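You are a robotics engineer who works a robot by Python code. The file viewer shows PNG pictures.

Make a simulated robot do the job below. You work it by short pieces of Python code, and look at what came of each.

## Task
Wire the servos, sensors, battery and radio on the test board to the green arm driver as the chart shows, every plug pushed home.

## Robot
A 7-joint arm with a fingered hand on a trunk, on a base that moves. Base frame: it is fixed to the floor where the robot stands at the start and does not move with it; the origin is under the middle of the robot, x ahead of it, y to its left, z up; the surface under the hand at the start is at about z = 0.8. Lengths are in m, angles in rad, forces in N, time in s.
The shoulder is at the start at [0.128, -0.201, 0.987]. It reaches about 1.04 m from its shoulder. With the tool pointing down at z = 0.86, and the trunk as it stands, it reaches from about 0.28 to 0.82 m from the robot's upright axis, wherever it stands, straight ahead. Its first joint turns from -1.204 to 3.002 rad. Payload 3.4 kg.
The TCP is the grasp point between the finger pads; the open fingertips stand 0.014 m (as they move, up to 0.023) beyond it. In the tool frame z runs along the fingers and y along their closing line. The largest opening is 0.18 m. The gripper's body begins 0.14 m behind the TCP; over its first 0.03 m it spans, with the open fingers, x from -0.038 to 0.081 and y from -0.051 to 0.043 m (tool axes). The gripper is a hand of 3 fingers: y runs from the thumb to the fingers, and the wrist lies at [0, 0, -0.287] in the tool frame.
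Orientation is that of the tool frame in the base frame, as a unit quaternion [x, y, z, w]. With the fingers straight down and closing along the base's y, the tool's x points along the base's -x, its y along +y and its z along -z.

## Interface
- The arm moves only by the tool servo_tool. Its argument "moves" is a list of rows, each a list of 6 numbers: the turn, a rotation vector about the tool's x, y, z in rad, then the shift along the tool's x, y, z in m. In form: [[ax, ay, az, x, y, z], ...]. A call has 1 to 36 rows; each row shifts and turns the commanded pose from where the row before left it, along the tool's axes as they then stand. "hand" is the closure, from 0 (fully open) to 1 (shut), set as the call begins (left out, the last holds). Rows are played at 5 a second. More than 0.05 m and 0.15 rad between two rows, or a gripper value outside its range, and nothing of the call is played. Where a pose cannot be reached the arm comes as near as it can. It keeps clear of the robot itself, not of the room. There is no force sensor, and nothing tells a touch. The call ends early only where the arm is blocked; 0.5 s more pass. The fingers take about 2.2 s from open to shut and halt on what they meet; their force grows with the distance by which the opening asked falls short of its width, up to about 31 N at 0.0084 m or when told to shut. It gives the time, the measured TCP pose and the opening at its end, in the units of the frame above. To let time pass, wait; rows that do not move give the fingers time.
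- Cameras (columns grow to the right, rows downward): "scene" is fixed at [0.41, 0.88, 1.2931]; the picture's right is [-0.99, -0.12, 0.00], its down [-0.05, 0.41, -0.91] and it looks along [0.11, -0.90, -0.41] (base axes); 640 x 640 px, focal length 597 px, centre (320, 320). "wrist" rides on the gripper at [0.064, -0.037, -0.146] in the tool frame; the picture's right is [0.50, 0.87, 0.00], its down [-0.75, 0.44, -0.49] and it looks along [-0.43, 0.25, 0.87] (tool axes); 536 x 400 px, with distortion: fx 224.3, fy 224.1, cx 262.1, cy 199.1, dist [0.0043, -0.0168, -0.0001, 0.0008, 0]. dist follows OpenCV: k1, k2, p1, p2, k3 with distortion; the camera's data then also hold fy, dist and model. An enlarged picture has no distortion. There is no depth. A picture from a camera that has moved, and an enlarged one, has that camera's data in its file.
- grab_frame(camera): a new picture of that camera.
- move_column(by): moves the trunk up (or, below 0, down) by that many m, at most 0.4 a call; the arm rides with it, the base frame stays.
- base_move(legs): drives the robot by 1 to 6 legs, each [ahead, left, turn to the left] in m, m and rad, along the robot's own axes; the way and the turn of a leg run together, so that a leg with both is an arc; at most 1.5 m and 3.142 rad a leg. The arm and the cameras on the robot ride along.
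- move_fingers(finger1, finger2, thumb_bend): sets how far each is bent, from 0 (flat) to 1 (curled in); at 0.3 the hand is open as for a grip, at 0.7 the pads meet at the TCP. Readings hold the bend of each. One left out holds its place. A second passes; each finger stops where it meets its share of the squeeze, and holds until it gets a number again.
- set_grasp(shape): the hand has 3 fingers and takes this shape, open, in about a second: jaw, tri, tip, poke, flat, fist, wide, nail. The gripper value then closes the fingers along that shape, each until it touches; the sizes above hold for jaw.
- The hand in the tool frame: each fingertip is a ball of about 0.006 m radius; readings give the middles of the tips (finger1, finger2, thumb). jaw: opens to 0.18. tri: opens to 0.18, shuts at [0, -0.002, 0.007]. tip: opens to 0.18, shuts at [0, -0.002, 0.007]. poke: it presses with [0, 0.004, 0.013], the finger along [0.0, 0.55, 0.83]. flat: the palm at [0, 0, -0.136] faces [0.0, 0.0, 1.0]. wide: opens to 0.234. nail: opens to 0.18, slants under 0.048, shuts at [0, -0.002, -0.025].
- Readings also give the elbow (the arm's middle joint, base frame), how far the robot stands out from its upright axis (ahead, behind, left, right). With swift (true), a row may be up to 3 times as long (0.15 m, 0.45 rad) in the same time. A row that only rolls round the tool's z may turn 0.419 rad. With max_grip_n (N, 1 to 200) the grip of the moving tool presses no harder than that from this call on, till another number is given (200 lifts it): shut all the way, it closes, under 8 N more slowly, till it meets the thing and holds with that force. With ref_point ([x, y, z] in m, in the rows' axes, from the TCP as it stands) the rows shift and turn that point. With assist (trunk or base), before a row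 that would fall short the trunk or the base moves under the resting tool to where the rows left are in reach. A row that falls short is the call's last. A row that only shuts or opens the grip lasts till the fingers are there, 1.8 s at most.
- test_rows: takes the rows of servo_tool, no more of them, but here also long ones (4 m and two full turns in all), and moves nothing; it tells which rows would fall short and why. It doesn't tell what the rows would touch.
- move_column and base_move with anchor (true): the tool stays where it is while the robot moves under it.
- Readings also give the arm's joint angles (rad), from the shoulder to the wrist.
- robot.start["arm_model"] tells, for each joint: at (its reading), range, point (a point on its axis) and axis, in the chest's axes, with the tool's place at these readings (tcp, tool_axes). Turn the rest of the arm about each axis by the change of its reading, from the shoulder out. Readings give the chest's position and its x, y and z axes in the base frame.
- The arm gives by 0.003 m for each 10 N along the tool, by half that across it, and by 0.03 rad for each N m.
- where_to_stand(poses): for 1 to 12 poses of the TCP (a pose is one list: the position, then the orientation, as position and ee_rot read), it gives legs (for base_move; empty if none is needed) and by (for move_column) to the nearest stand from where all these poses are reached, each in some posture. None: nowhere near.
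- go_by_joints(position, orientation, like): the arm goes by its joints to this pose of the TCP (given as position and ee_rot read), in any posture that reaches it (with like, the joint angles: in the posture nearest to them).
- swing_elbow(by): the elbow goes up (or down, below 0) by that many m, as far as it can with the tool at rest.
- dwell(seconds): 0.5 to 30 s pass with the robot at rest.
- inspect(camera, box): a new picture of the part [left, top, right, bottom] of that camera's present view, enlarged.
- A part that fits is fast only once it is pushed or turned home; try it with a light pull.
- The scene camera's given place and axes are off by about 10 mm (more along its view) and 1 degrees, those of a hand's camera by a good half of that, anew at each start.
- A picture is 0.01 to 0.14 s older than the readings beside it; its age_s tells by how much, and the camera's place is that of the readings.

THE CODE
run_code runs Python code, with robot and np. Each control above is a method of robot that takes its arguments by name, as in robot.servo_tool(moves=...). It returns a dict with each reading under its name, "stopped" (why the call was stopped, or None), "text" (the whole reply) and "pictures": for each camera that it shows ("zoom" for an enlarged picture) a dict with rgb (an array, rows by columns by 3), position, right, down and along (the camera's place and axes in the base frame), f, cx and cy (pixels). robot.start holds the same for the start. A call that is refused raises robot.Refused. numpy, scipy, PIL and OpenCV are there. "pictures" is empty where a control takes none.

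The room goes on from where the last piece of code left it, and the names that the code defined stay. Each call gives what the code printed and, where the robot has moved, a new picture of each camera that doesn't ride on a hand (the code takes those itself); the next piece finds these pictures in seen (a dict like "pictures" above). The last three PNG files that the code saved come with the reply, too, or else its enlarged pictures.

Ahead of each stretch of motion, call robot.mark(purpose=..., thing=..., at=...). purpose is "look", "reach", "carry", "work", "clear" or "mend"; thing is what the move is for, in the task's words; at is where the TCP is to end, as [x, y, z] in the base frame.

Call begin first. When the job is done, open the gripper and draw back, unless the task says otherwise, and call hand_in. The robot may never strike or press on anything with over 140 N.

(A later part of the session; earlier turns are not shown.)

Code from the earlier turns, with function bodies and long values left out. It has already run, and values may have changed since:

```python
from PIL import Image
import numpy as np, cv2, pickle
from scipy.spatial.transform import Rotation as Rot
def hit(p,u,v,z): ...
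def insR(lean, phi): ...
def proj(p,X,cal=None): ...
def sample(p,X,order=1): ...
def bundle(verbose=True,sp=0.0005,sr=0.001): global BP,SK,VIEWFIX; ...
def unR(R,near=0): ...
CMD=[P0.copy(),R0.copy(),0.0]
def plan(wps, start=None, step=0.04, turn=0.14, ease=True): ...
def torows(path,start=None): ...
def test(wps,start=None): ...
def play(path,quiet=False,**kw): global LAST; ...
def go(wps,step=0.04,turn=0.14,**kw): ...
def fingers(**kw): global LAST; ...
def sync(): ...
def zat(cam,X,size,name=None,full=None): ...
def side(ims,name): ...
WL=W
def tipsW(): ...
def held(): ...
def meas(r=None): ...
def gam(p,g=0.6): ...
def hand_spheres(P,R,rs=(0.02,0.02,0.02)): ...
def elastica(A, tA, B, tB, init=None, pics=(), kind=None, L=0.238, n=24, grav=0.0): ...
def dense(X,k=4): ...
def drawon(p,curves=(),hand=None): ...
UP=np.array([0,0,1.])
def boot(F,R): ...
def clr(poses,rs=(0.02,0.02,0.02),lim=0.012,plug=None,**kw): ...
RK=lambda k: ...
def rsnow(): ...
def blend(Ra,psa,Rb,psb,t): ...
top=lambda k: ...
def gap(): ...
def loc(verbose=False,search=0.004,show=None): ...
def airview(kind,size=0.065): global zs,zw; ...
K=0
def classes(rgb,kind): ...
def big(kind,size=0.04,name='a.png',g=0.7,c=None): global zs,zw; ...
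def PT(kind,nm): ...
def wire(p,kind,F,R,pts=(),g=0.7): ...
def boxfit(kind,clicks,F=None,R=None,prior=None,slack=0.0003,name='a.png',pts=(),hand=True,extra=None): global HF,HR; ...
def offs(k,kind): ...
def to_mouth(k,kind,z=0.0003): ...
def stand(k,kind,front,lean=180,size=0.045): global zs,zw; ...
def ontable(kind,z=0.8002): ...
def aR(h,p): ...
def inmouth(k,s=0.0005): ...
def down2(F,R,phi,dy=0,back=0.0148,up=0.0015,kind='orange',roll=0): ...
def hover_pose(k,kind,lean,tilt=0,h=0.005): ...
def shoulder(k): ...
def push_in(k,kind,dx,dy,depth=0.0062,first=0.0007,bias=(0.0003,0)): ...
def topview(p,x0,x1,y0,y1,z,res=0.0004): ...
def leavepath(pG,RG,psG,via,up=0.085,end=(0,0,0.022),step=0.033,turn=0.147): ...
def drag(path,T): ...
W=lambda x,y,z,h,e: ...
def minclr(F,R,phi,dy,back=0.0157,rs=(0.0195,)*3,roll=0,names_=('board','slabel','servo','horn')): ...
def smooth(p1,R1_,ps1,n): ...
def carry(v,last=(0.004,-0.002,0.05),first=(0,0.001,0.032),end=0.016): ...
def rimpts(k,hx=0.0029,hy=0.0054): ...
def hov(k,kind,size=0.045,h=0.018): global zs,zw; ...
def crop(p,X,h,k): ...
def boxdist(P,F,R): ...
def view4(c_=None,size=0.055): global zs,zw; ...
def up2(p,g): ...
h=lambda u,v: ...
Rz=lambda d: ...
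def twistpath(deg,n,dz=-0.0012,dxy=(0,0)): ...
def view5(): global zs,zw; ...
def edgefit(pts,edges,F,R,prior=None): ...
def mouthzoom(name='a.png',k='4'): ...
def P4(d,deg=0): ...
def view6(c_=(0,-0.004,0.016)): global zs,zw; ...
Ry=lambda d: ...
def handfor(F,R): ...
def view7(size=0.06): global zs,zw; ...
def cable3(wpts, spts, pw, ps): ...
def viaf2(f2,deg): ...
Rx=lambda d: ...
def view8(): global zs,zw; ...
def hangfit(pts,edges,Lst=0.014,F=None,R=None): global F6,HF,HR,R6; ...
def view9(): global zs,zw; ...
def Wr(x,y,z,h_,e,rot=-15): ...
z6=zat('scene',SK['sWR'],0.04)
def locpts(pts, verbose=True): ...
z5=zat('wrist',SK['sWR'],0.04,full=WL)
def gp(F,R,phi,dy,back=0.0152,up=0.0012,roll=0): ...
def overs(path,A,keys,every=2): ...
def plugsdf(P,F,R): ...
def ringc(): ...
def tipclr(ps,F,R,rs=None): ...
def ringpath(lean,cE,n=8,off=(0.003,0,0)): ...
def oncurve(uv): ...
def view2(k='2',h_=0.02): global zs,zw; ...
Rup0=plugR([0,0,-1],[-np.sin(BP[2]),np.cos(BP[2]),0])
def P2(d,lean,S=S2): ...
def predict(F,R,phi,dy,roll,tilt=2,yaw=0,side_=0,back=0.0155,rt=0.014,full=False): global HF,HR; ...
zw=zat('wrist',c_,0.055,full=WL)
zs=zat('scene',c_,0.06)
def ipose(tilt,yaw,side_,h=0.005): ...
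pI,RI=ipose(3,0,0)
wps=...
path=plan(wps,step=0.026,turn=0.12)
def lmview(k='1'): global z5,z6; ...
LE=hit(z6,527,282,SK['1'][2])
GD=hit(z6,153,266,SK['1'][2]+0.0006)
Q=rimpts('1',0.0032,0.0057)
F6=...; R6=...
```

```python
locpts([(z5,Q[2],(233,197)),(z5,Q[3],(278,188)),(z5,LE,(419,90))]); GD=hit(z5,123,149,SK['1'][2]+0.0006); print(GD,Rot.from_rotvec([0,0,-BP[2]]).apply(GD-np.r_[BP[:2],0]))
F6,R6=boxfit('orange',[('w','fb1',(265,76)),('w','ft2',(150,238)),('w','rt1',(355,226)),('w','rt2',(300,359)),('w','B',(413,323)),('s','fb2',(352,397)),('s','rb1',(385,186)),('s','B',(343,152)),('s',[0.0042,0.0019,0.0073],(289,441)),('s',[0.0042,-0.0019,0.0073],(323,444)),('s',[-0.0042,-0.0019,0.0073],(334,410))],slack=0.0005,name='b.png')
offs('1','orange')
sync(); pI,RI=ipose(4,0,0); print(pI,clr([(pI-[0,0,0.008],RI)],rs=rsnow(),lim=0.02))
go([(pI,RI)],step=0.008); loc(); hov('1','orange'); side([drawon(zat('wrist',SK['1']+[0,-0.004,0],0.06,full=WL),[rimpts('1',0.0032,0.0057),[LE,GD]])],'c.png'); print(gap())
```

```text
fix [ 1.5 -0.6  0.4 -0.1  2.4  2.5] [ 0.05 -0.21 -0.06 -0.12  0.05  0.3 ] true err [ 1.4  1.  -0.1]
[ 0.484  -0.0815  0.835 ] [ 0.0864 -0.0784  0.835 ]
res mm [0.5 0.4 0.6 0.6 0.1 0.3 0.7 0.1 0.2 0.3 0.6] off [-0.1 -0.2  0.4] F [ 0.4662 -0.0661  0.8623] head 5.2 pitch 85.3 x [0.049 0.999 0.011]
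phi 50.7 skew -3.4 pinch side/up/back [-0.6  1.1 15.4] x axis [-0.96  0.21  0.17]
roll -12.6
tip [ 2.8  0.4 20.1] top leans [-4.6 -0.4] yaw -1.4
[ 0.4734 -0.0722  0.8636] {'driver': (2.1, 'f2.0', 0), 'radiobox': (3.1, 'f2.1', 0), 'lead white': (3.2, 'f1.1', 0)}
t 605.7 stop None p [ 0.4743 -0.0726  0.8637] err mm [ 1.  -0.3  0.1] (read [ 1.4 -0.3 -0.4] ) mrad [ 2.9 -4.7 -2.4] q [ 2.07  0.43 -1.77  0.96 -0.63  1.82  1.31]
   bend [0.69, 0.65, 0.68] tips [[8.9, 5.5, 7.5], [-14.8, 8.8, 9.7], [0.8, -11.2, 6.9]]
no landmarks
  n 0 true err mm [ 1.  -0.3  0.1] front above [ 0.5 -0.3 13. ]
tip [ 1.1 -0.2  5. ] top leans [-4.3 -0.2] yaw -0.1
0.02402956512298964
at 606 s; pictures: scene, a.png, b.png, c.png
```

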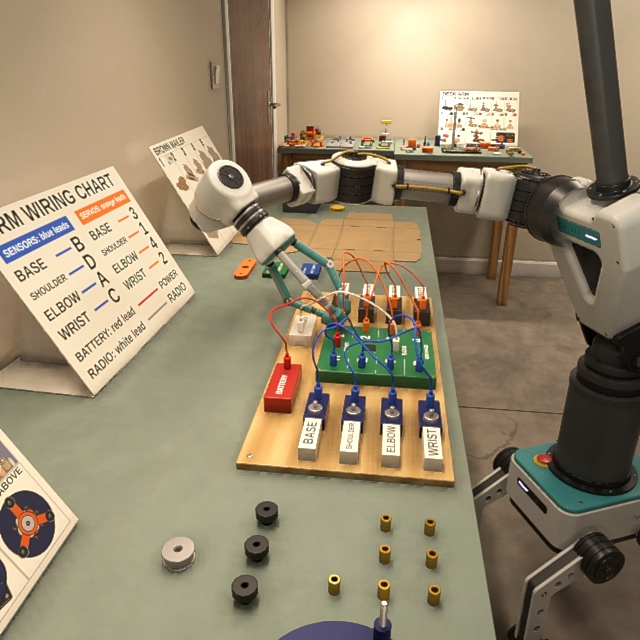

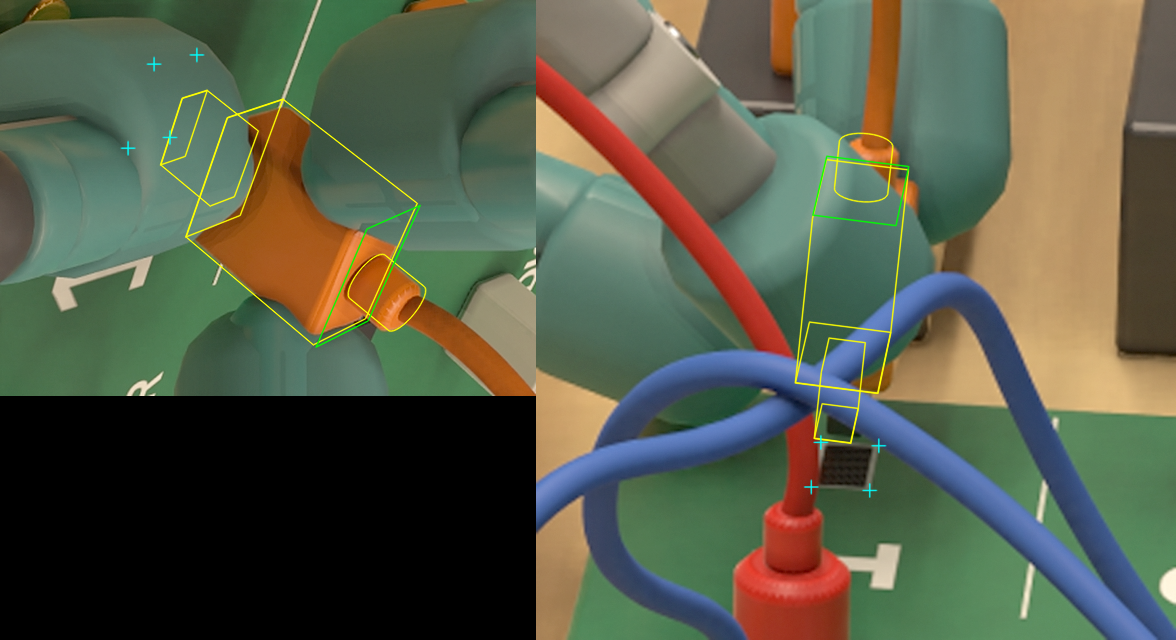

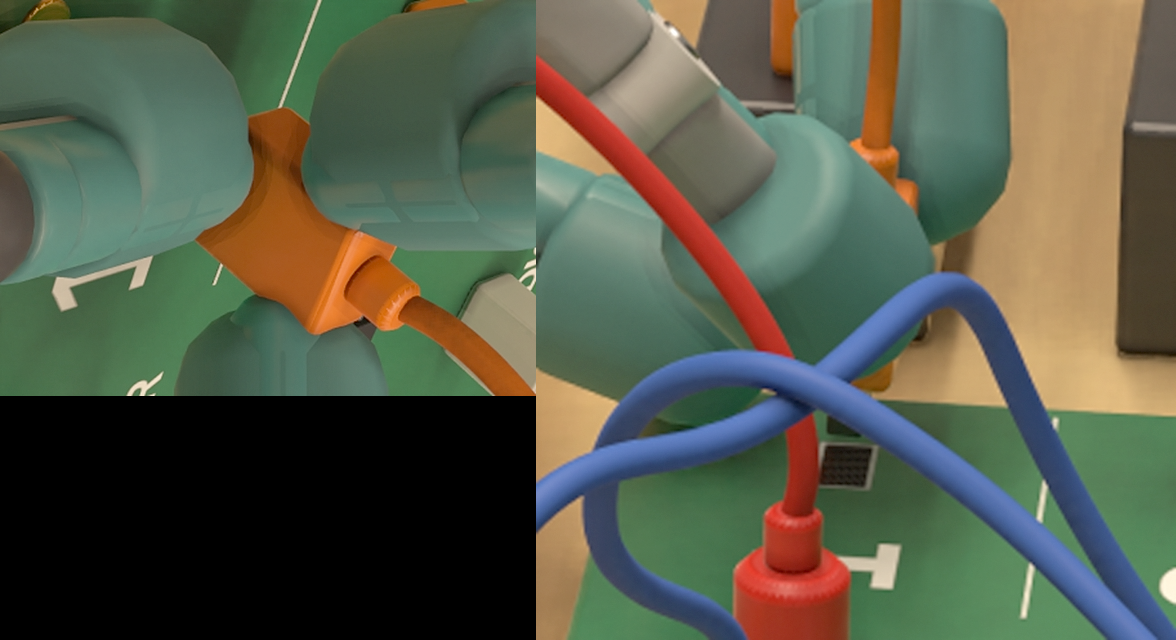

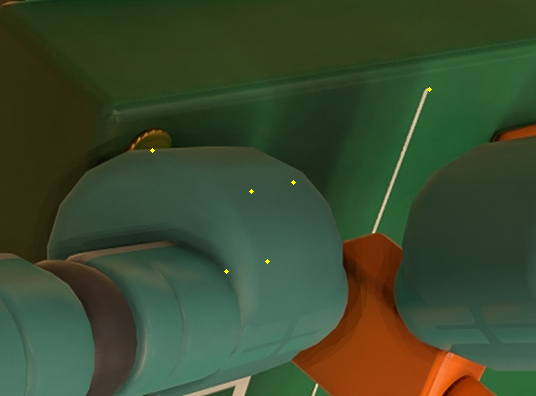

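```python
z5=zat('wrist',SK['1']+[0,-0.004,0],0.06,full=WL)
LE2=hit(zs,487.5,617,SK['1'][2]); DG=hit(zs,357,590,SK['1'][2]); print(LE2,DG,proj(zw,np.array([LE2,DG])))
locpts([(z5,LE,(426.5,90)),(zw,LE2,(215,285)),(zw,DG,(144,287))])
F6,R6=boxfit('orange',[('w','fb1',(290,107)),('w','ft2',(194,238)),('w','rt1',(355,229)),('w','rt2',(313,337)),('w','B',(404,309)),('s','fb2',(350,391)),('s','rb1',(381,181)),('s','B',(339,148)),('s',[0.0042,0.0019,0.0073],(291,433)),('s',[0.0042,-0.0019,0.0073],(324,437))],slack=0.0004,name='b.png')
offs('1','orange'); print(np.round((tipsW()-F6)@R6*1e3,1),clr([meas()],rs=rsnow(),lim=0.02))
```

```text
[ 0.4427 -0.0318  0.8344] [ 0.4569 -0.0366  0.8344] [[217.9783 283.1777]
 [146.6741 283.9713]]
fix [ 0.2 -0.2  0.4  0.5  0.5  0.8] [ 0.01  0.09  0.04  0.02 -0.04 -0.12] true err [ 0.4 -0.3 -0.1]
res mm [0.6 0.4 1.1 0.6 0.1 0.2 0.8 0.1 0.3 0.4] off [-0.  -0.1  0.2] F [ 0.4632 -0.0662  0.847 ] head 5.2 pitch 86.4 x [0.053 0.998 0.008]
phi 49.7 skew -3.3 pinch side/up/back [-0.3  1.7 15.6] x axis [-0.97  0.2   0.15]
roll -11.1
tip [-0.3  0.3  4.7] top leans [-3.3 -0.3] yaw -1.7
[[-12.    0.7 -15.8]
 [ 11.9   2.7 -15.6]
 [ -7.6  13.4  -3. ]] {'driver': (10.0, 'f2.0', 0), 'radiobox': (11.1, 'f2.1', 0), 'lead white': (0.0, 'f1.1', 0)}
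at 606 s; pictures: b.png
```

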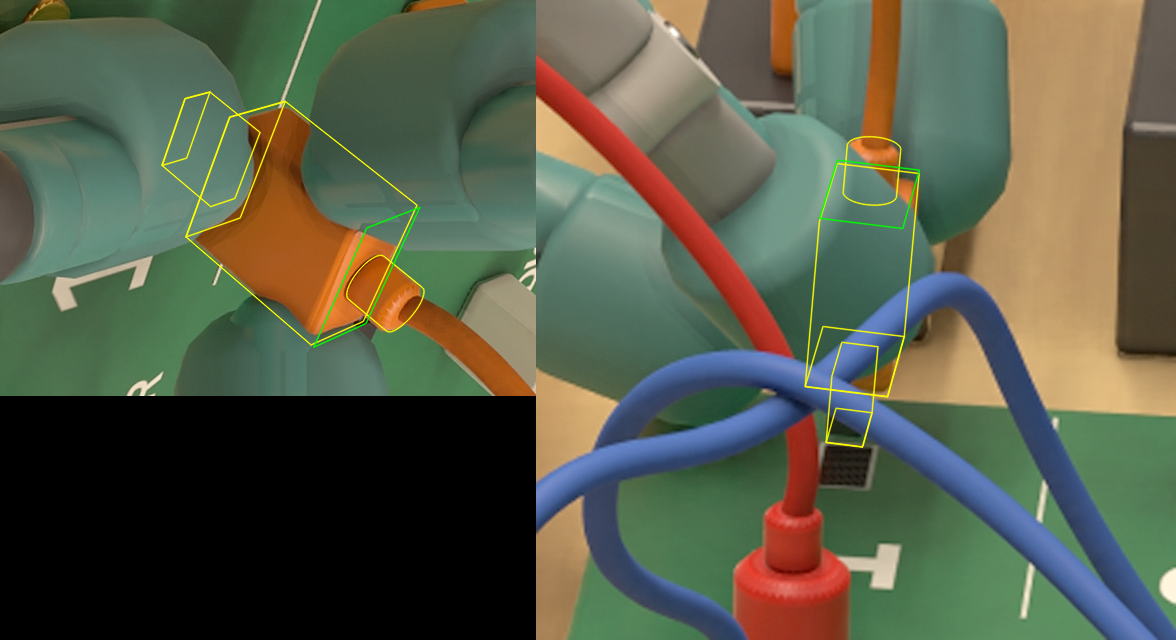

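```python
def ortho(pt,half,res=0.00008):
    z=zat('wrist',pt,max(0.03,half*4),full=WL); g=np.arange(-half,half+1e-9,res); A,Bq=np.meshgrid(g,g,indexing='ij')
    return z,sample(z,np.stack([pt[0]+A,pt[1]+Bq,np.full(A.shape,pt[2])],-1)).min(-1).astype(np.float32)
TM={n:(p,ortho(p,0.0025)[1]) for n,p in (('LE',LE),('LE2',LE2),('DG',DG))}
def loc1():
    loc(); out=[]
    for n,(p,t) in TM.items():
        z,im=ortho(p,0.0065); r=cv2.matchTemplate(im,t,cv2.TM_CCOEFF_NORMED); i,j=np.unravel_index(r.argmax(),r.shape); d=(np.array([i,j])-(np.array(r.shape)-1)/2)*0.00008
        print(n,round(float(r.max()),2),np.round(d*1e3,1),end='; ')
        if r.max()>0.85: out.append((z,p,proj(z,p+np.r_[d,0])))
    if out: locpts(out)
robot.mark(purpose='work',thing='orange plug into socket 1',at=(SK['1']+[0,0,0.033]).tolist())
sync(); F,R=held(); tip=F+0.008*R[:,2]-SK['1']; c=CMD[0].copy()
play([(c-[tip[0],tip[1],tip[2]*t],CMD[1],CMD[2]) for t in (0.5,1)]); loc1(); hov('1','orange',size=0.04,h=0.012)
Image.fromarray(gam(zat('scene',SK['1']+[0,0,0.002],0.014),0.5)['rgb'][200:440,200:440]).resize((480,480),Image.BICUBIC).save('c.png')
```

```text
t 606.4 stop None p [ 0.4736 -0.0719  0.8591] err mm [-0.5  0.9  0.2] (read [1.2 0.3 0.8] ) mrad [ 1.2 -0.3  0.7] q [ 2.06  0.43 -1.77  0.96 -0.64  1.82  1.3 ]
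   bend [0.69, 0.65, 0.68] tips [[8.9, 5.5, 7.5], [-14.8, 8.8, 9.7], [0.8, -11.2, 6.9]]
no landmarks
  n 0 true err mm [-0.5  0.9  0.2] front above [-0.9  0.9  8.2]
LE 0.99 [ 1.6 -0.2]; LE2 0.94 [ 1.6 -0.7]; DG 1.0 [ 1.4 -0.6]; fix [ 0.7  0.  -0.3 -0.2  1.2  0.3] [ 0.04 -0.04 -0.    0.03 -0.01  0.01] true err [-0.9  0.5  1. ]
tip [-0.9  0.5  1. ] top leans [-3.3 -0.4] yaw -1.6
at 606 s; pictures: scene, a.png, b.png, c.png
```

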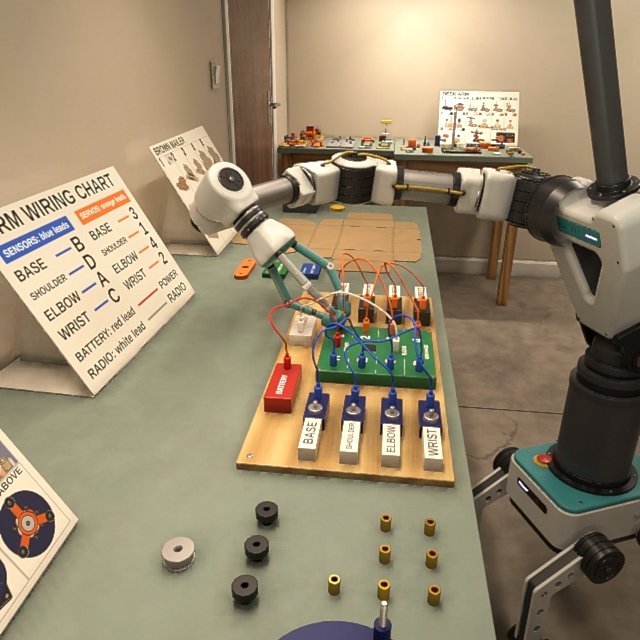

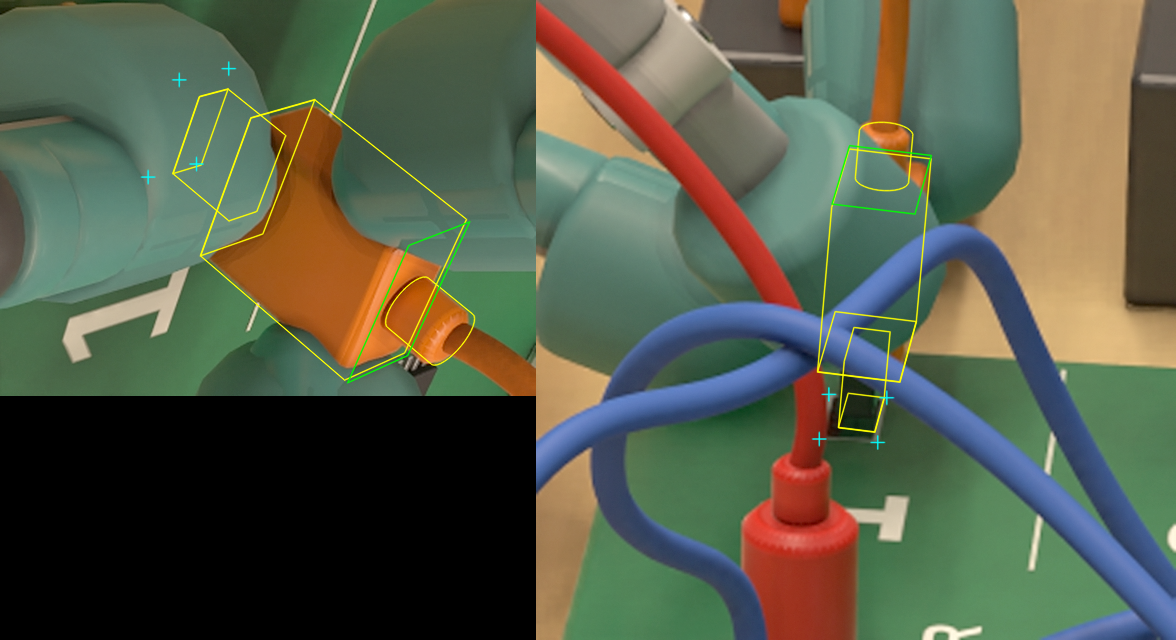

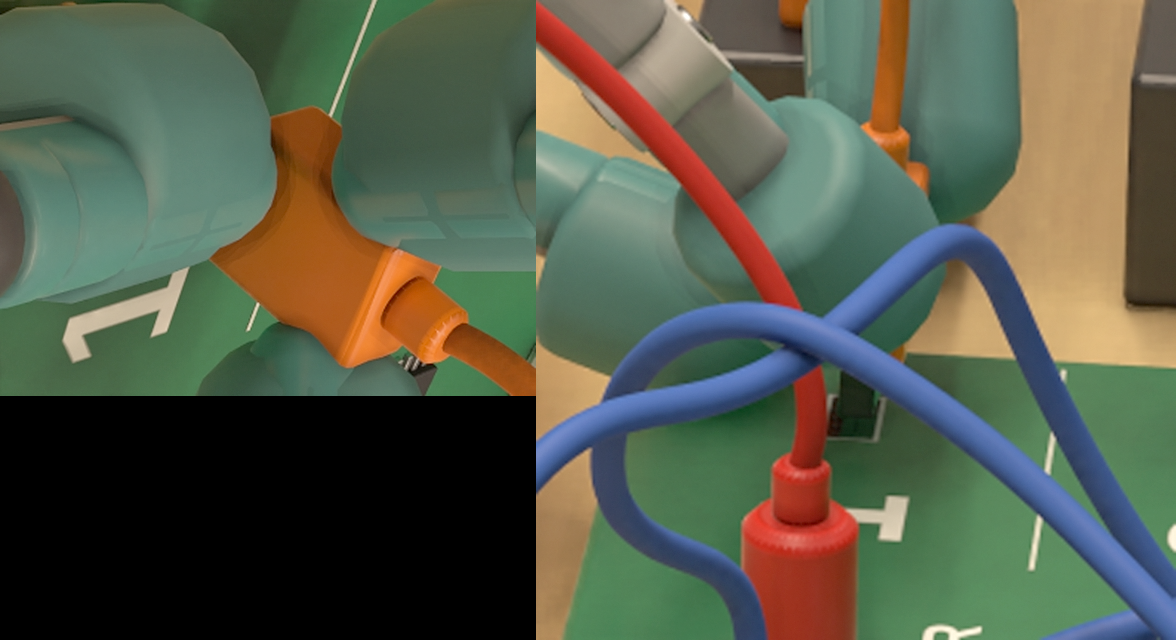

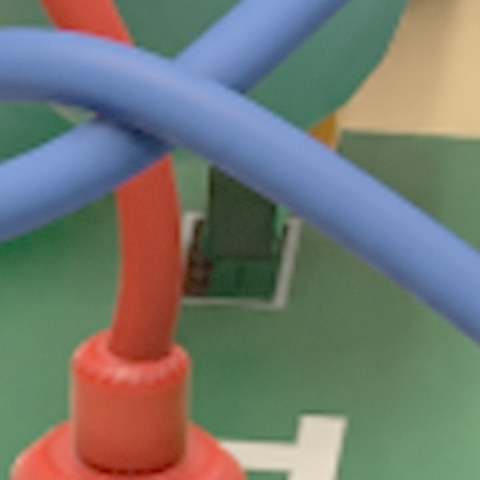

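```python
c=CMD[0].copy(); R_=CMD[1]; ps_=CMD[2]
play([(c+np.array(d)*1e-3,R_,ps_) for d in [(0.7,-0.4,-0.7),(0.8,-0.4,-2.0),(0.8,-0.4,-3.8),(0.9,-0.4,-5.6)]]); loc1(); hov('1','orange',size=0.04,h=0.012); print(gap(),clr([meas()],rs=rsnow()))
def mz1(): Image.fromarray(gam(zat('scene',SK['1']+[0,0,0.002],0.014),0.5)['rgb'][200:440,200:440]).resize((480,480),Image.BICUBIC).save('c.png')
mz1()
```

```text
t 607.6 stop None p [ 0.4769 -0.0732  0.8556] err mm [1.9 0.  2.3] (read [2.1 0.4 3. ] ) mrad [2.6 0.1 2.5] q [ 2.06  0.42 -1.77  0.95 -0.64  1.82  1.29]
   bend [0.68, 0.65, 0.68] tips [[7.6, 5.5, 6.9], [-14.8, 8.8, 9.7], [0.8, -11.2, 6.9]]
no landmarks
  n 0 true err mm [1.9 0.  2.3] front above [ 2.3 -0.4  4.7]
LE 0.99 [ 0.8 -0.2]; LE2 0.3 [-4.   3.2]; DG 1.0 [ 0.8 -0.1]; fix [ 0.3 -0.   0.5  0.3  0.8  0.2] [-0.02  0.07  0.04 -0.07] true err [1.2 0.1 2.3]
tip [ 2.1 -0.2 -3.2] top leans [-3.3 -0.5] yaw -1.5
0.02281424993288186 {'driver': (2.1, 'f2.0', 0), 'radiobox': (3.1, 'f2.1', 0), 'lead white': (2.0, 'f1.1', 0)}
at 608 s; pictures: scene, a.png, b.png, c.png
```

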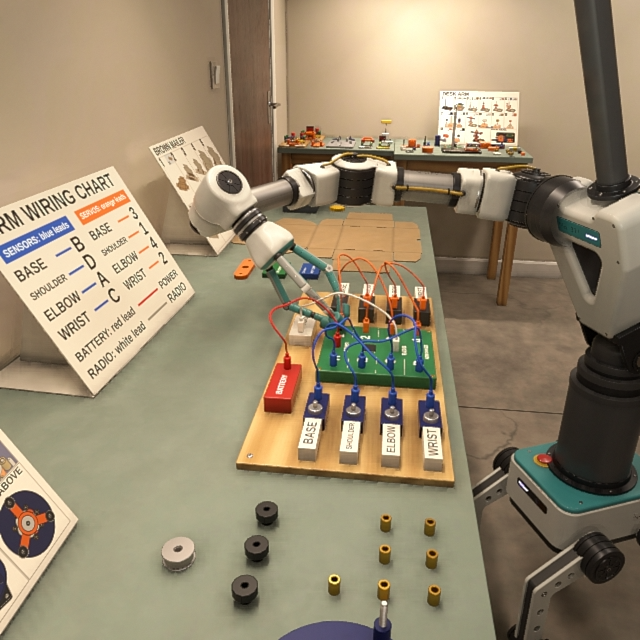

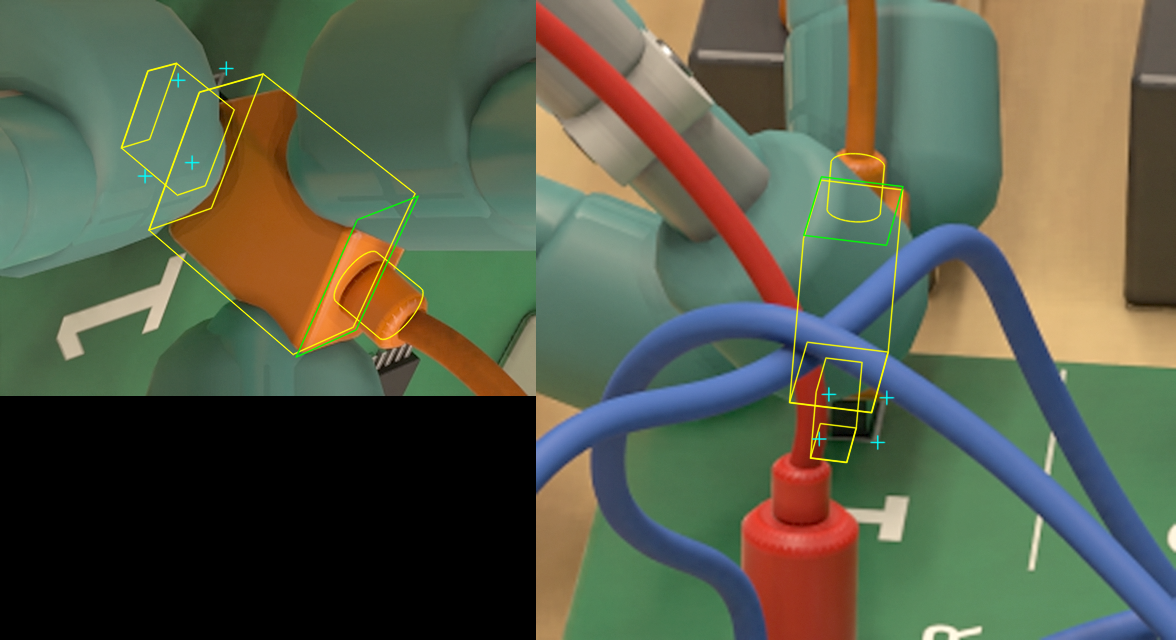

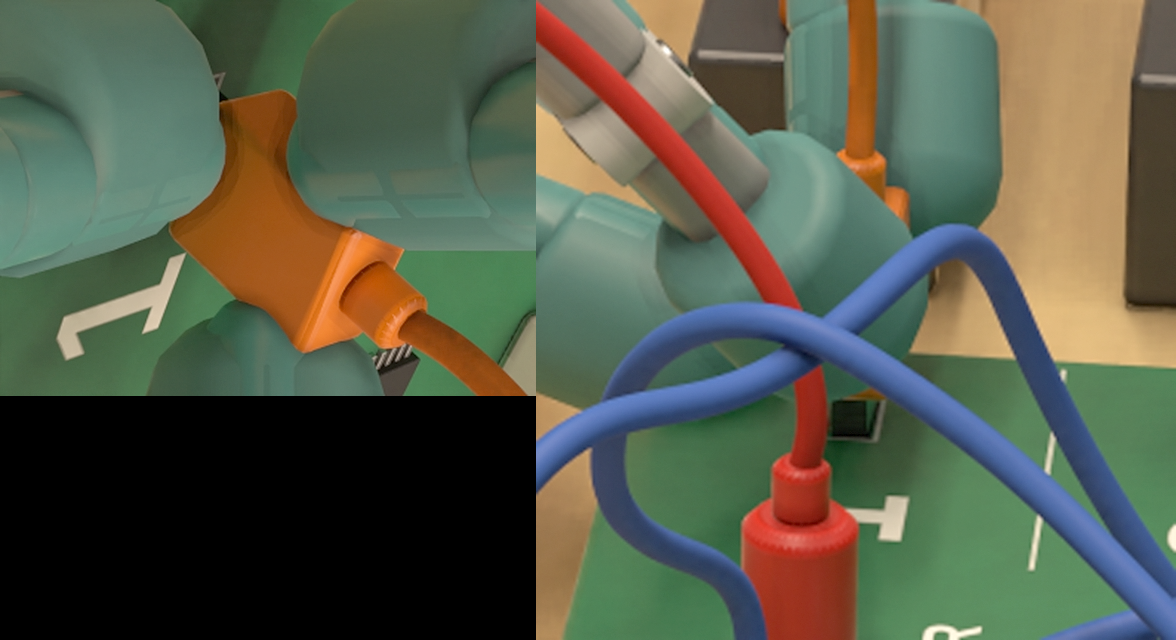

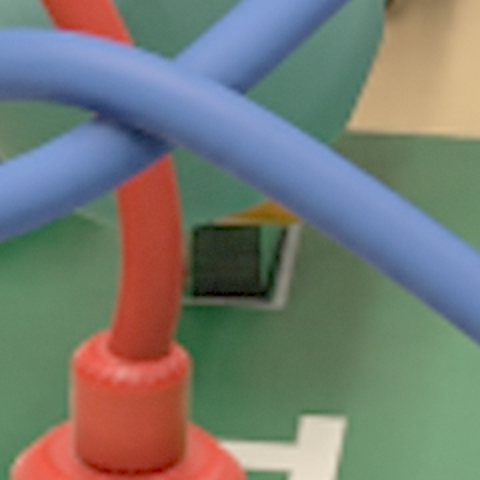

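```python
F6,R6=boxfit('orange',[('w','fb1',(290,89)),('w','ft2',(167,228)),('w','rt1',(352,228)),('w','rt2',(301,355)),('w','B',(412,324)),('s','fb2',(346,401)),('s','rb1',(372,189)),('s','B',(326,160))],F=SK['1']+[0,0,0.006],R=held()[1],prior=inmouth('1',0.0005),slack=0.0005,name='c.png')
offs('1','orange'); print((F6-SK['1'])*1e3)
if F6[2]-SK['1'][2]<0.0066:
    fingers(finger1=.666,finger2=.636); loc1(); Fs,Rs=stand('1','orange',0.006,0)
    Image.fromarray(zat('scene',np.array([0.45,-0.09,0.89]),0.2)['rgb']).save('c.png')
```

```text
res mm [0.6 0.2 1.4 0.2 0.5 0.3 0.5 0.2] off [-0.1  0.  -0.1] F [ 0.4638 -0.0665  0.84  ] head -123.9 pitch 88.6 x [ 0.09   0.996 -0.005]
phi 46.6 skew -1.6 pinch side/up/back [-0.7  2.9 15.1] x axis [-0.98  0.16  0.13]
roll -10.2
tip [-0.2  0.  -2.5] top leans [0.2 0.3] yaw -3.8
[-0.1408  0.0692  5.5666]
t 608.7 stop None p [ 0.4765 -0.0718  0.8539] err mm [1.5 1.4 0.6] (read [1.8 0.5 0.4] ) mrad [ 1.  -1.4  2.1] q [ 2.06  0.42 -1.77  0.96 -0.64  1.81  1.29]
   bend [0.66, 0.63, 0.68] tips [[13.9, 7.6, 7.1], [-19.1, 11.0, 8.6], [0.8, -11.2, 6.9]]
no landmarks
  n 0 true err mm [1.5 1.4 0.6] front above [0.1 1.4 3.7]
LE 0.98 [0.5 1. ]; LE2 0.54 [-3.3 -0.2]; DG 1.0 [0.5 1.1]; fix [ 0.5 -0.6  0.   1.3  0.9  0.2] [ 0.01  0.01  0.01 -0.03] true err [0.8 0.6 0.4]
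at 609 s; pictures: scene, a.png, b.png, c.png
```

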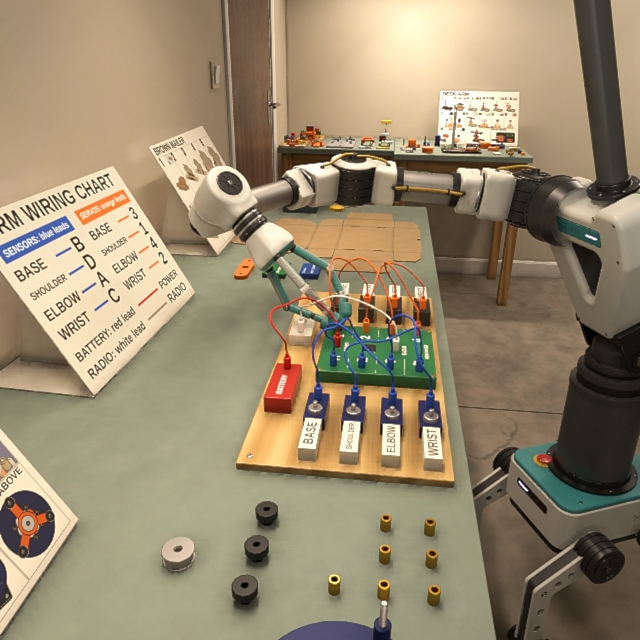

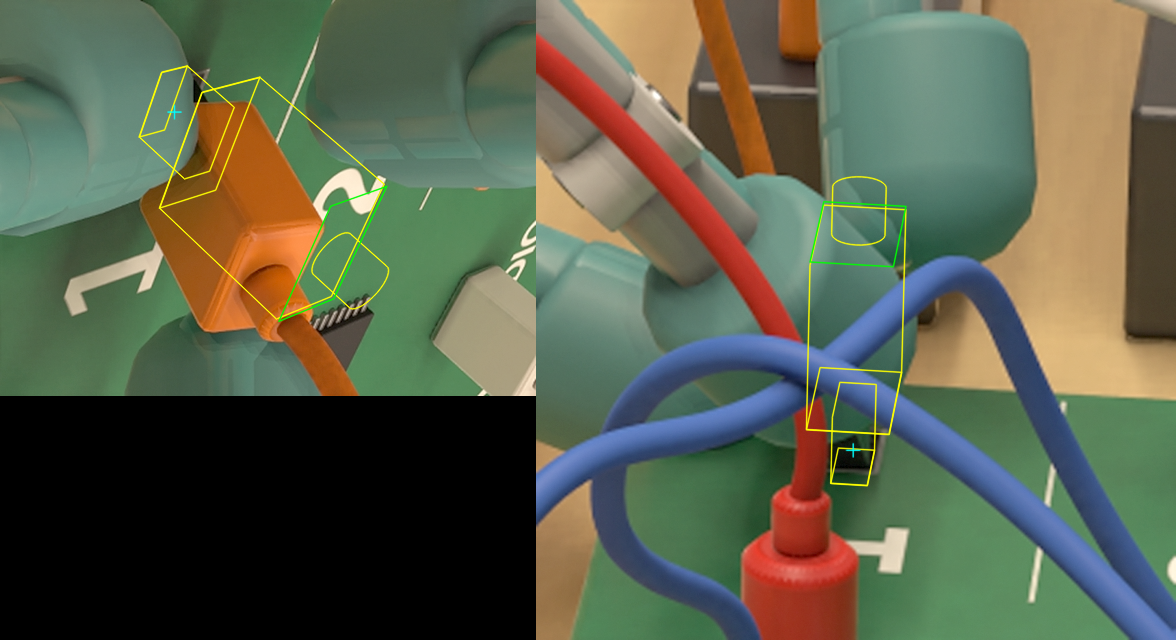

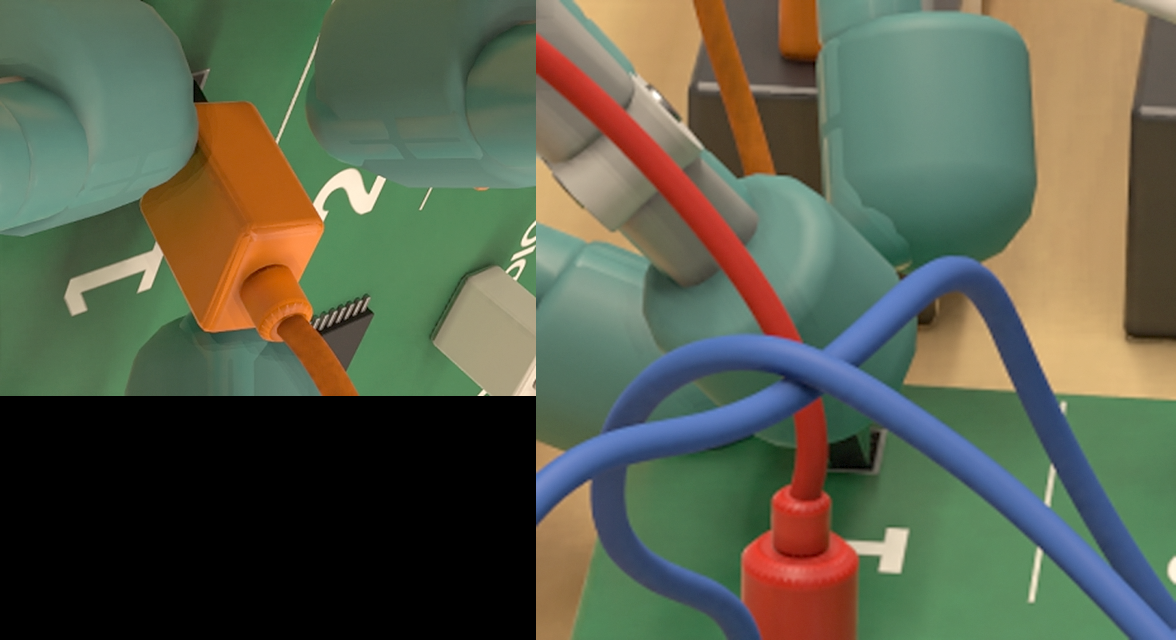

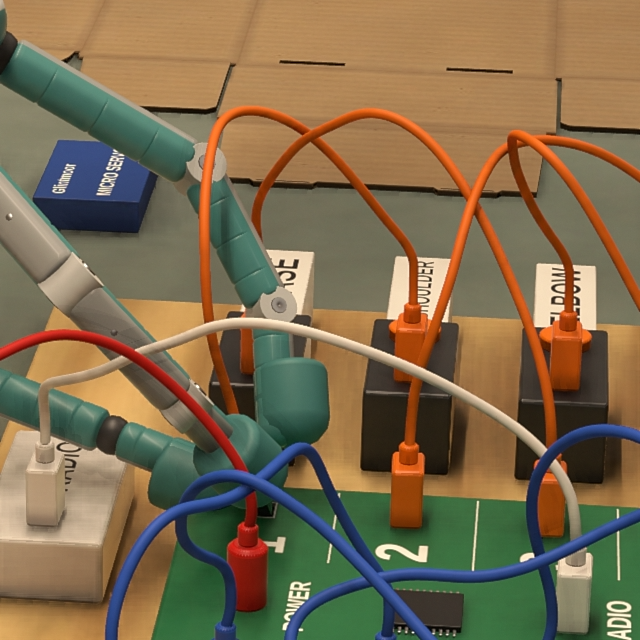

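```python
F6,R6=boxfit('orange',[('w','fb1',(249,101)),('w','ft2',(139,205)),('w','rt1',(245,233)),('w','rb1',(324,224)),('w','rt2',(203,332)),('w','B',(291,324)),('s',[0,0,-0.031],(224,170))],F=SK['1']+[0.002,0.001,0.006],R=Rot.from_rotvec([-0.15,0.28,0]).as_matrix()@Rup0,prior=inmouth('1'),hand=False,name='b.png')
sh=shoulder('1'); S1=SK['1']; print('twist',np.degrees(np.arctan2(R6[1,0],R6[0,0])-np.pi/2-BP[2]),'lean',-np.degrees(R6[:2,2])); print('tongue corners',np.round((F6+np.array([[sx*0.0045,sy*0.002,0.008] for sx in(-1,1) for sy in(-1,1)])@R6.T-S1)*1e3,1).tolist()); print(tipclr(meas(),F6,R6))
zs2=zat('scene',np.array([0.45,-0.09,0.89]),0.2)
B,tB=boot(F6,R6); X2=elastica(top('sSH'),UP,B,tB,init=[(0.43,-0.16,0.895),(0.455,-0.145,0.93),(0.48,-0.105,0.945),(0.486,-0.068,0.915)],pics=[WL,zs2],kind='orange')
side([drawon(WL,[X2]),drawon(zs2,[X2])],'c.png'); print(X2[::2].round(3)); C,Rad,Lb=hand_spheres(*meas(),rsnow()); D=np.linalg.norm(C[:,None]-dense(X2)[None],axis=2).min(1)-Rad; print([(Lb[i],round(D[i]*1e3,1)) for i in np.argsort(D)[:6]])
Image.fromarray(gam(zat('scene',SK['1']+[0,0,0.002],0.014),0.5)['rgb'][200:440,200:440]).resize((480,480),Image.BICUBIC).save('a.png')
```

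```text
res mm [0.3 0.2 0.8 0.3 0.4 0.5 0.1] off [-0.1  0.  -0. ] F [ 0.4656 -0.0655  0.8397] head -164.2 pitch 72.1 x [-0.04   0.996 -0.075]
front [1.6771 1.0098 5.2492] shoulder [ 7.5851  2.678  24.2838] tips [[-2.1, -16.3, 20.4], [4.2, 16.3, 20.7], [14.0, -8.0, 6.4]] tcp [11.8259 -6.0459 19.2788]
twist 3.690112783881508 lean [16.9249  4.7791]
tongue corners [[-2.4, -4.2, -1.4], [1.4, -4.1, -2.6], [-2.8, 4.8, -2.1], [1.0, 4.9, -3.3]]
[4.6, -0.7, 0.9]
[[ 0.422 -0.162  0.868]
 [ 0.426 -0.161  0.887]
 [ 0.435 -0.16   0.905]
 [ 0.447 -0.157  0.92 ]
 [ 0.46  -0.149  0.932]
 [ 0.472 -0.135  0.94 ]
 [ 0.481 -0.118  0.945]
 [ 0.486 -0.099  0.944]
 [ 0.487 -0.081  0.935]
 [ 0.486 -0.068  0.921]
 [ 0.482 -0.062  0.902]
 [ 0.478 -0.061  0.883]
 [ 0.473 -0.063  0.864]]
[('f1.0', np.float64(9.3)), ('f1.0', np.float64(9.7)), ('f1.0', np.float64(12.0)), ('f1.0', np.float64(14.5)), ('f0.2', np.float64(15.8)), ('f1.0', np.float64(17.0))]
at 609 s; pictures: b.png, c.png, a.png
```

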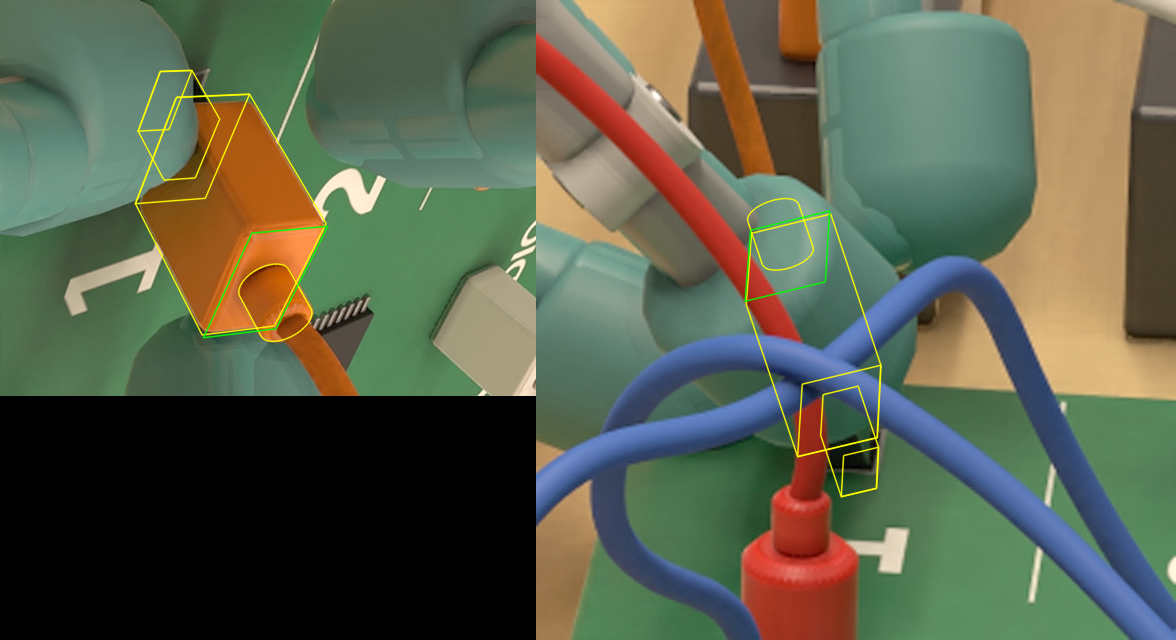

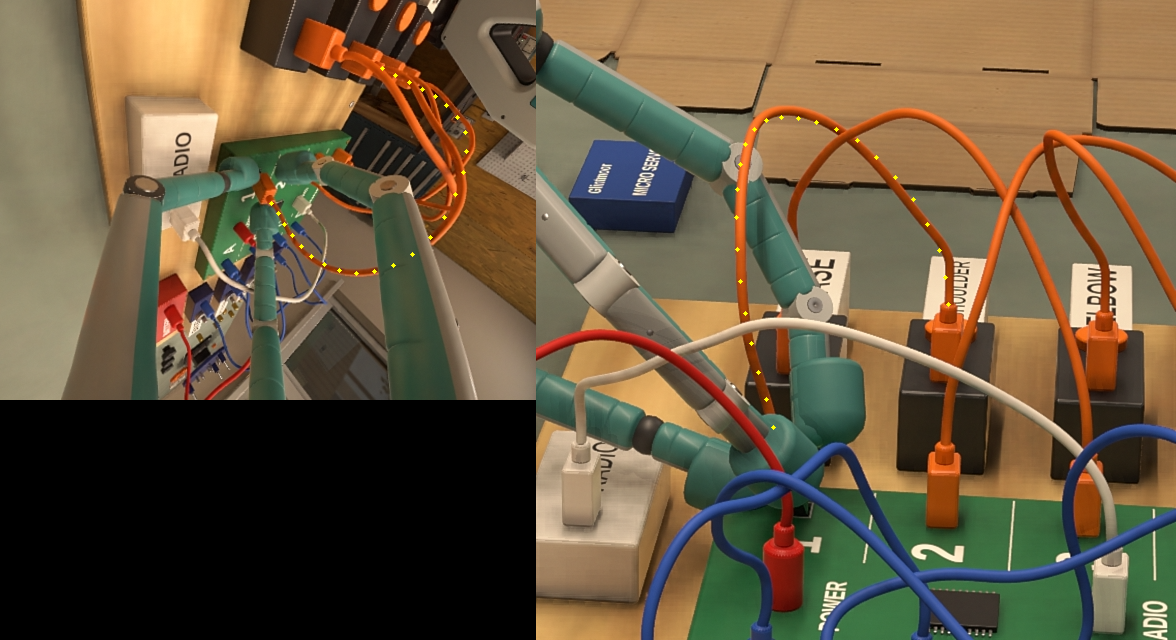

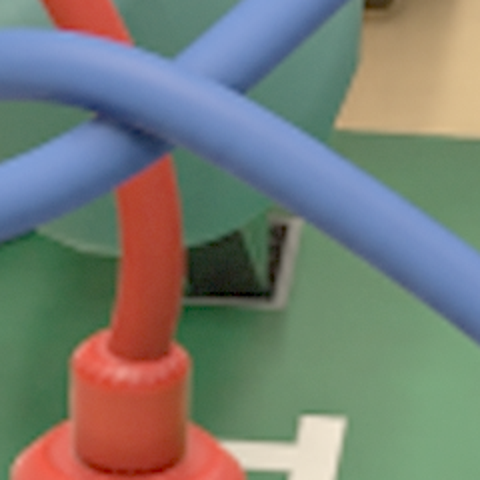

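```python
sync(); rc=ringc(); c0=CMD[0]+CMD[1]@rc; print(rc,(c0-S1)*1e3,np.degrees(CMD[2]),CMD[1][:,2])
Xd=dense(X2); Xl=Xd[np.linalg.norm(Xd-B,axis=1)>0.025]
def loopclr(ps,rs=None,X=None):
    C,Rad,Lb=hand_spheres(ps[0],ps[1],rs or rsnow()); D=np.linalg.norm(C[:,None]-(Xl if X is None else X)[None],axis=2).min(1)-Rad-0.0017; return round(float(D.min()*1e3),1),Lb[D.argmin()]
def ringpath2(lean,tilt,cE,n=10,off=(0,0,0),pw=1.5):
    Rv=insR(lean,tilt)@RK(K); out=[]; psE=np.degrees(unR(Rv,np.radians(lean+90))[1])
    for t in np.arange(1,n+1)/n:
        s=t-0.6*np.sin(2*np.pi*t)/(2*np.pi); R,ps=blend(CMD[1],CMD[2],Rv,np.radians(psE),s); cc=c0+(cE-c0)*(1-(1-t)**pw)+np.array(off)*np.sin(np.pi*t)
        out.append((cc-R@rc,R,np.radians(ps)))
    return out
cE=B+0.008*tB+[0.001,0.001,0]; print((B-S1)*1e3,(cE-S1)*1e3)
for tilt in (10,20,30,40):
    for lean in (0,15,30,45,60):
        pp=ringpath2(lean,tilt,cE,off=(0.002,0.002,0)); tc=np.array([tipclr(p,F6,R6) for p in pp]); d=clr(pp,rs=rsnow(),lim=0.006)
        print(tilt,lean,'tips',tc[1:].min(0),'loop',min(loopclr(p) for p in pp),'closed',loopclr((cE-pp[-1][1]@[0,0,0.007],pp[-1][1]),(0.008,)*3),{k:v[0] for k,v in d.items()})
```

```text
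[-0.003   0.0054  0.0075] [ 3.889  -0.548  17.9277] 72.23003715528966 [-0.7022  0.1877 -0.6868]
[ 9.2097  3.1368 29.5183] [12.5729  4.8041 37.1321]
10 0 tips [1.2 2.7 3.4] loop (-6.0, 'f0.2') closed (9.8, 'f1.0') {'driver': 3.3, 'radiobox': 5.4, 'lead white': 3.2}
10 15 tips [1.4 2.7 3.6] loop (-8.2, 'f0.2') closed (-1.2, 'f0.2') {'driver': 3.2, 'radiobox': 5.4, 'lead white': -6.6}
10 30 tips [1.6 2.7 3.8] loop (0.5, 'f0.1') closed (-6.2, 'f0.1') {'driver': 3.2, 'radiobox': 5.5, 'lead white': -7.9, 'plug radio': 4.8}
10 45 tips [1.8 2.7 4. ] loop (10.5, 'f0.1') closed (2.6, 'f0.1') {'driver': 3.2, 'radiobox': 5.5, 'lead white': -6.5, 'plug radio': 3.5}
10 60 tips [1.8 2.7 4.2] loop (12.8, 'f0.2') closed (8.0, 'f0.0') {'driver': 3.2, 'radiobox': 5.6, 'lead white': -5.9, 'plug radio': 2.8}
20 0 tips [1.2 2.7 3.3] loop (-7.6, 'f0.2') closed (-1.4, 'f0.2') {'driver': 3.2, 'radiobox': 5.1, 'lead white': 3.0}
20 15 tips [1.4 2.7 3.5] loop (-0.8, 'f0.1') closed (-6.8, 'f0.1') {'driver': 3.2, 'radiobox': 5.1, 'plug radio': 5.3, 'lead white': -9.2}
20 30 tips [1.7 2.7 3.7] loop (8.7, 'f0.1') closed (1.9, 'f0.1') {'driver': 3.2, 'radiobox': 5.2, 'plug radio': 2.6, 'lead white': -7.0}
20 45 tips [1.8 2.7 3.9] loop (11.6, 'f0.2') closed (7.4, 'f0.0') {'driver': 3.2, 'radiobox': 5.3, 'plug radio': 1.3, 'lead white': -6.8}
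20 60 tips [2.  2.6 4.2] loop (12.7, 'f0.2') closed (6.6, 'f0.0') {'driver': 3.2, 'radiobox': 5.5, 'plug radio': 1.7, 'lead white': -7.5, 'lead red': 1.1}
30 0 tips [1.3 2.7 3.2] loop (-0.1, 'f0.1') closed (-4.6, 'f0.1') {'driver': 3.1, 'radiobox': 4.7, 'lead white': 1.8}
30 15 tips [1.5 2.7 3.4] loop (9.3, 'f0.1') closed (3.5, 'f0.1') {'driver': 3.1, 'radiobox': 4.8, 'plug radio': 2.2, 'lead white': -8.1}
30 30 tips [1.8 2.7 3.6] loop (11.5, 'f0.2') closed (7.1, 'f0.0') {'driver': 3.1, 'radiobox': 5.0, 'plug radio': 0.7, 'lead white': -5.9}
30 45 tips [2.  2.6 3.9] loop (12.4, 'f0.2') closed (6.3, 'f0.0') {'driver': 3.2, 'radiobox': 5.2, 'plug radio': -0.8, 'lead white': -6.9}
30 60 tips [2.1 2.6 4.1] loop (12.8, 'f0.2') closed (5.6, 'f0.0') {'driver': 3.2, 'radiobox': 5.4, 'plug radio': -0.0, 'lead white': -7.5, 'lead red': -2.3}
40 0 tips [1.4 2.7 3. ] loop (11.1, 'f0.2') closed (6.8, 'f1.0') {'driver': 3.0, 'radiobox': 4.3, 'plug radio': 2.6, 'lead white': 1.5}
40 15 tips [1.6 2.7 3.3] loop (12.4, 'f0.2') closed (7.2, 'f0.0') {'driver': 3.0, 'radiobox': 4.5, 'plug radio': -1.4, 'lead white': -6.0}
40 30 tips [1.9 2.6 3.5] loop (12.7, 'f0.2') closed (6.5, 'f0.0') {'driver': 3.1, 'radiobox': 4.7, 'plug radio': -2.6, 'lead white': -5.2}
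40 45 tips [2.1 2.6 3.8] loop (12.8, 'f0.2') closed (5.7, 'f0.0') {'driver': 3.1, 'radiobox': 5.0, 'plug radio': -2.8, 'lead white': -6.2}
40 60 tips [2.2 2.5 4.1] loop (12.8, 'f0.2') closed (5.1, 'f0.0') {'driver': 3.2, 'radiobox': 5.3, 'plug radio': -1.8, 'lead white': -7.1, 'lead red': -3.1}
at 609 s; pictures: none, as the robot has not moved
```

```python
best=None
for ox in (0,0.002,0.004):
  for oy in (0,0.001,0.002):
    for pw in (1.2,1.5,2):
        pp=ringpath2(58,3,cE+[0,0.001,0.001],n=16,off=(ox,oy,0),pw=pw); tc=np.array([tipclr(p,F6,R6) for p in pp]); d=clr(pp,rs=rsnow(),lim=0.02)
        sc=min(tc[2:].min(),d.get('plug radio',(20,))[0])
        if best is None or sc>best[0]: best=(sc,ox,oy,pw,pp,tc,d)
print(best[:4],best[5].tolist(),best[6],min(loopclr(p) for p in best[4])); pp=best[4]
print(np.linalg.norm(np.array(torows(pp))[:,:3],axis=1).round(2),test([(p[0],p[1],np.degrees(p[2])) for p in pp[3::4]]+[P2((0,0,22.5),58,S1)[:2]+(148,)]))
print([clr([p],rs=rsnow(),lim=0.02).get('plug radio') for p in pp])
```

```text
(np.float64(2.9), 0.004, 0, 2) [[3.8, -0.1, 2.2], [3.3, 1.4, 3.7], [3.0, 3.3, 5.1], [2.9, 5.3, 6.6], [3.1, 7.0, 7.9], [3.5, 7.2, 9.4], [4.1, 7.1, 11.1], [5.3, 7.1, 12.2], [6.9, 7.0, 13.0], [8.8, 7.0, 12.9], [10.2, 7.0, 12.6], [10.0, 7.1, 12.2], [9.7, 7.3, 11.7], [9.2, 7.7, 11.3], [8.6, 8.1, 10.8], [7.9, 8.4, 10.4]] {'driver': (2.7, 'f2.0', 0), 'radiobox': (4.6, 'f2.1', 0), 'plug radio': (3.8, 'f2.1', 4), 'lead white': (-9.3, 'f2.1', 7), 'lead red': (13.5, 'f2.1', 15), 'lead o4': (18.9, 'f1.1', 15)} (12.4, 'f1.0')
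[0.04 0.05 0.06 0.08 0.11 0.13 0.14 0.15 0.15 0.14 0.13 0.11 0.08 0.06 0.05 0.04] (5, 'every row is in reach')
[(16.8, 'f2.1', 0), (13.7, 'f2.1', 0), (10.1, 'f2.1', 0), (6.2, 'f2.1', 0), (3.8, 'f2.1', 0), (5.2, 'f2.1', 0), (10.2, 'f2.1', 0), (14.4, 'f2.0', 0), (18.7, 'f2.0', 0), None, None, None, None, None, None, None]
at 609 s; pictures: scene
```

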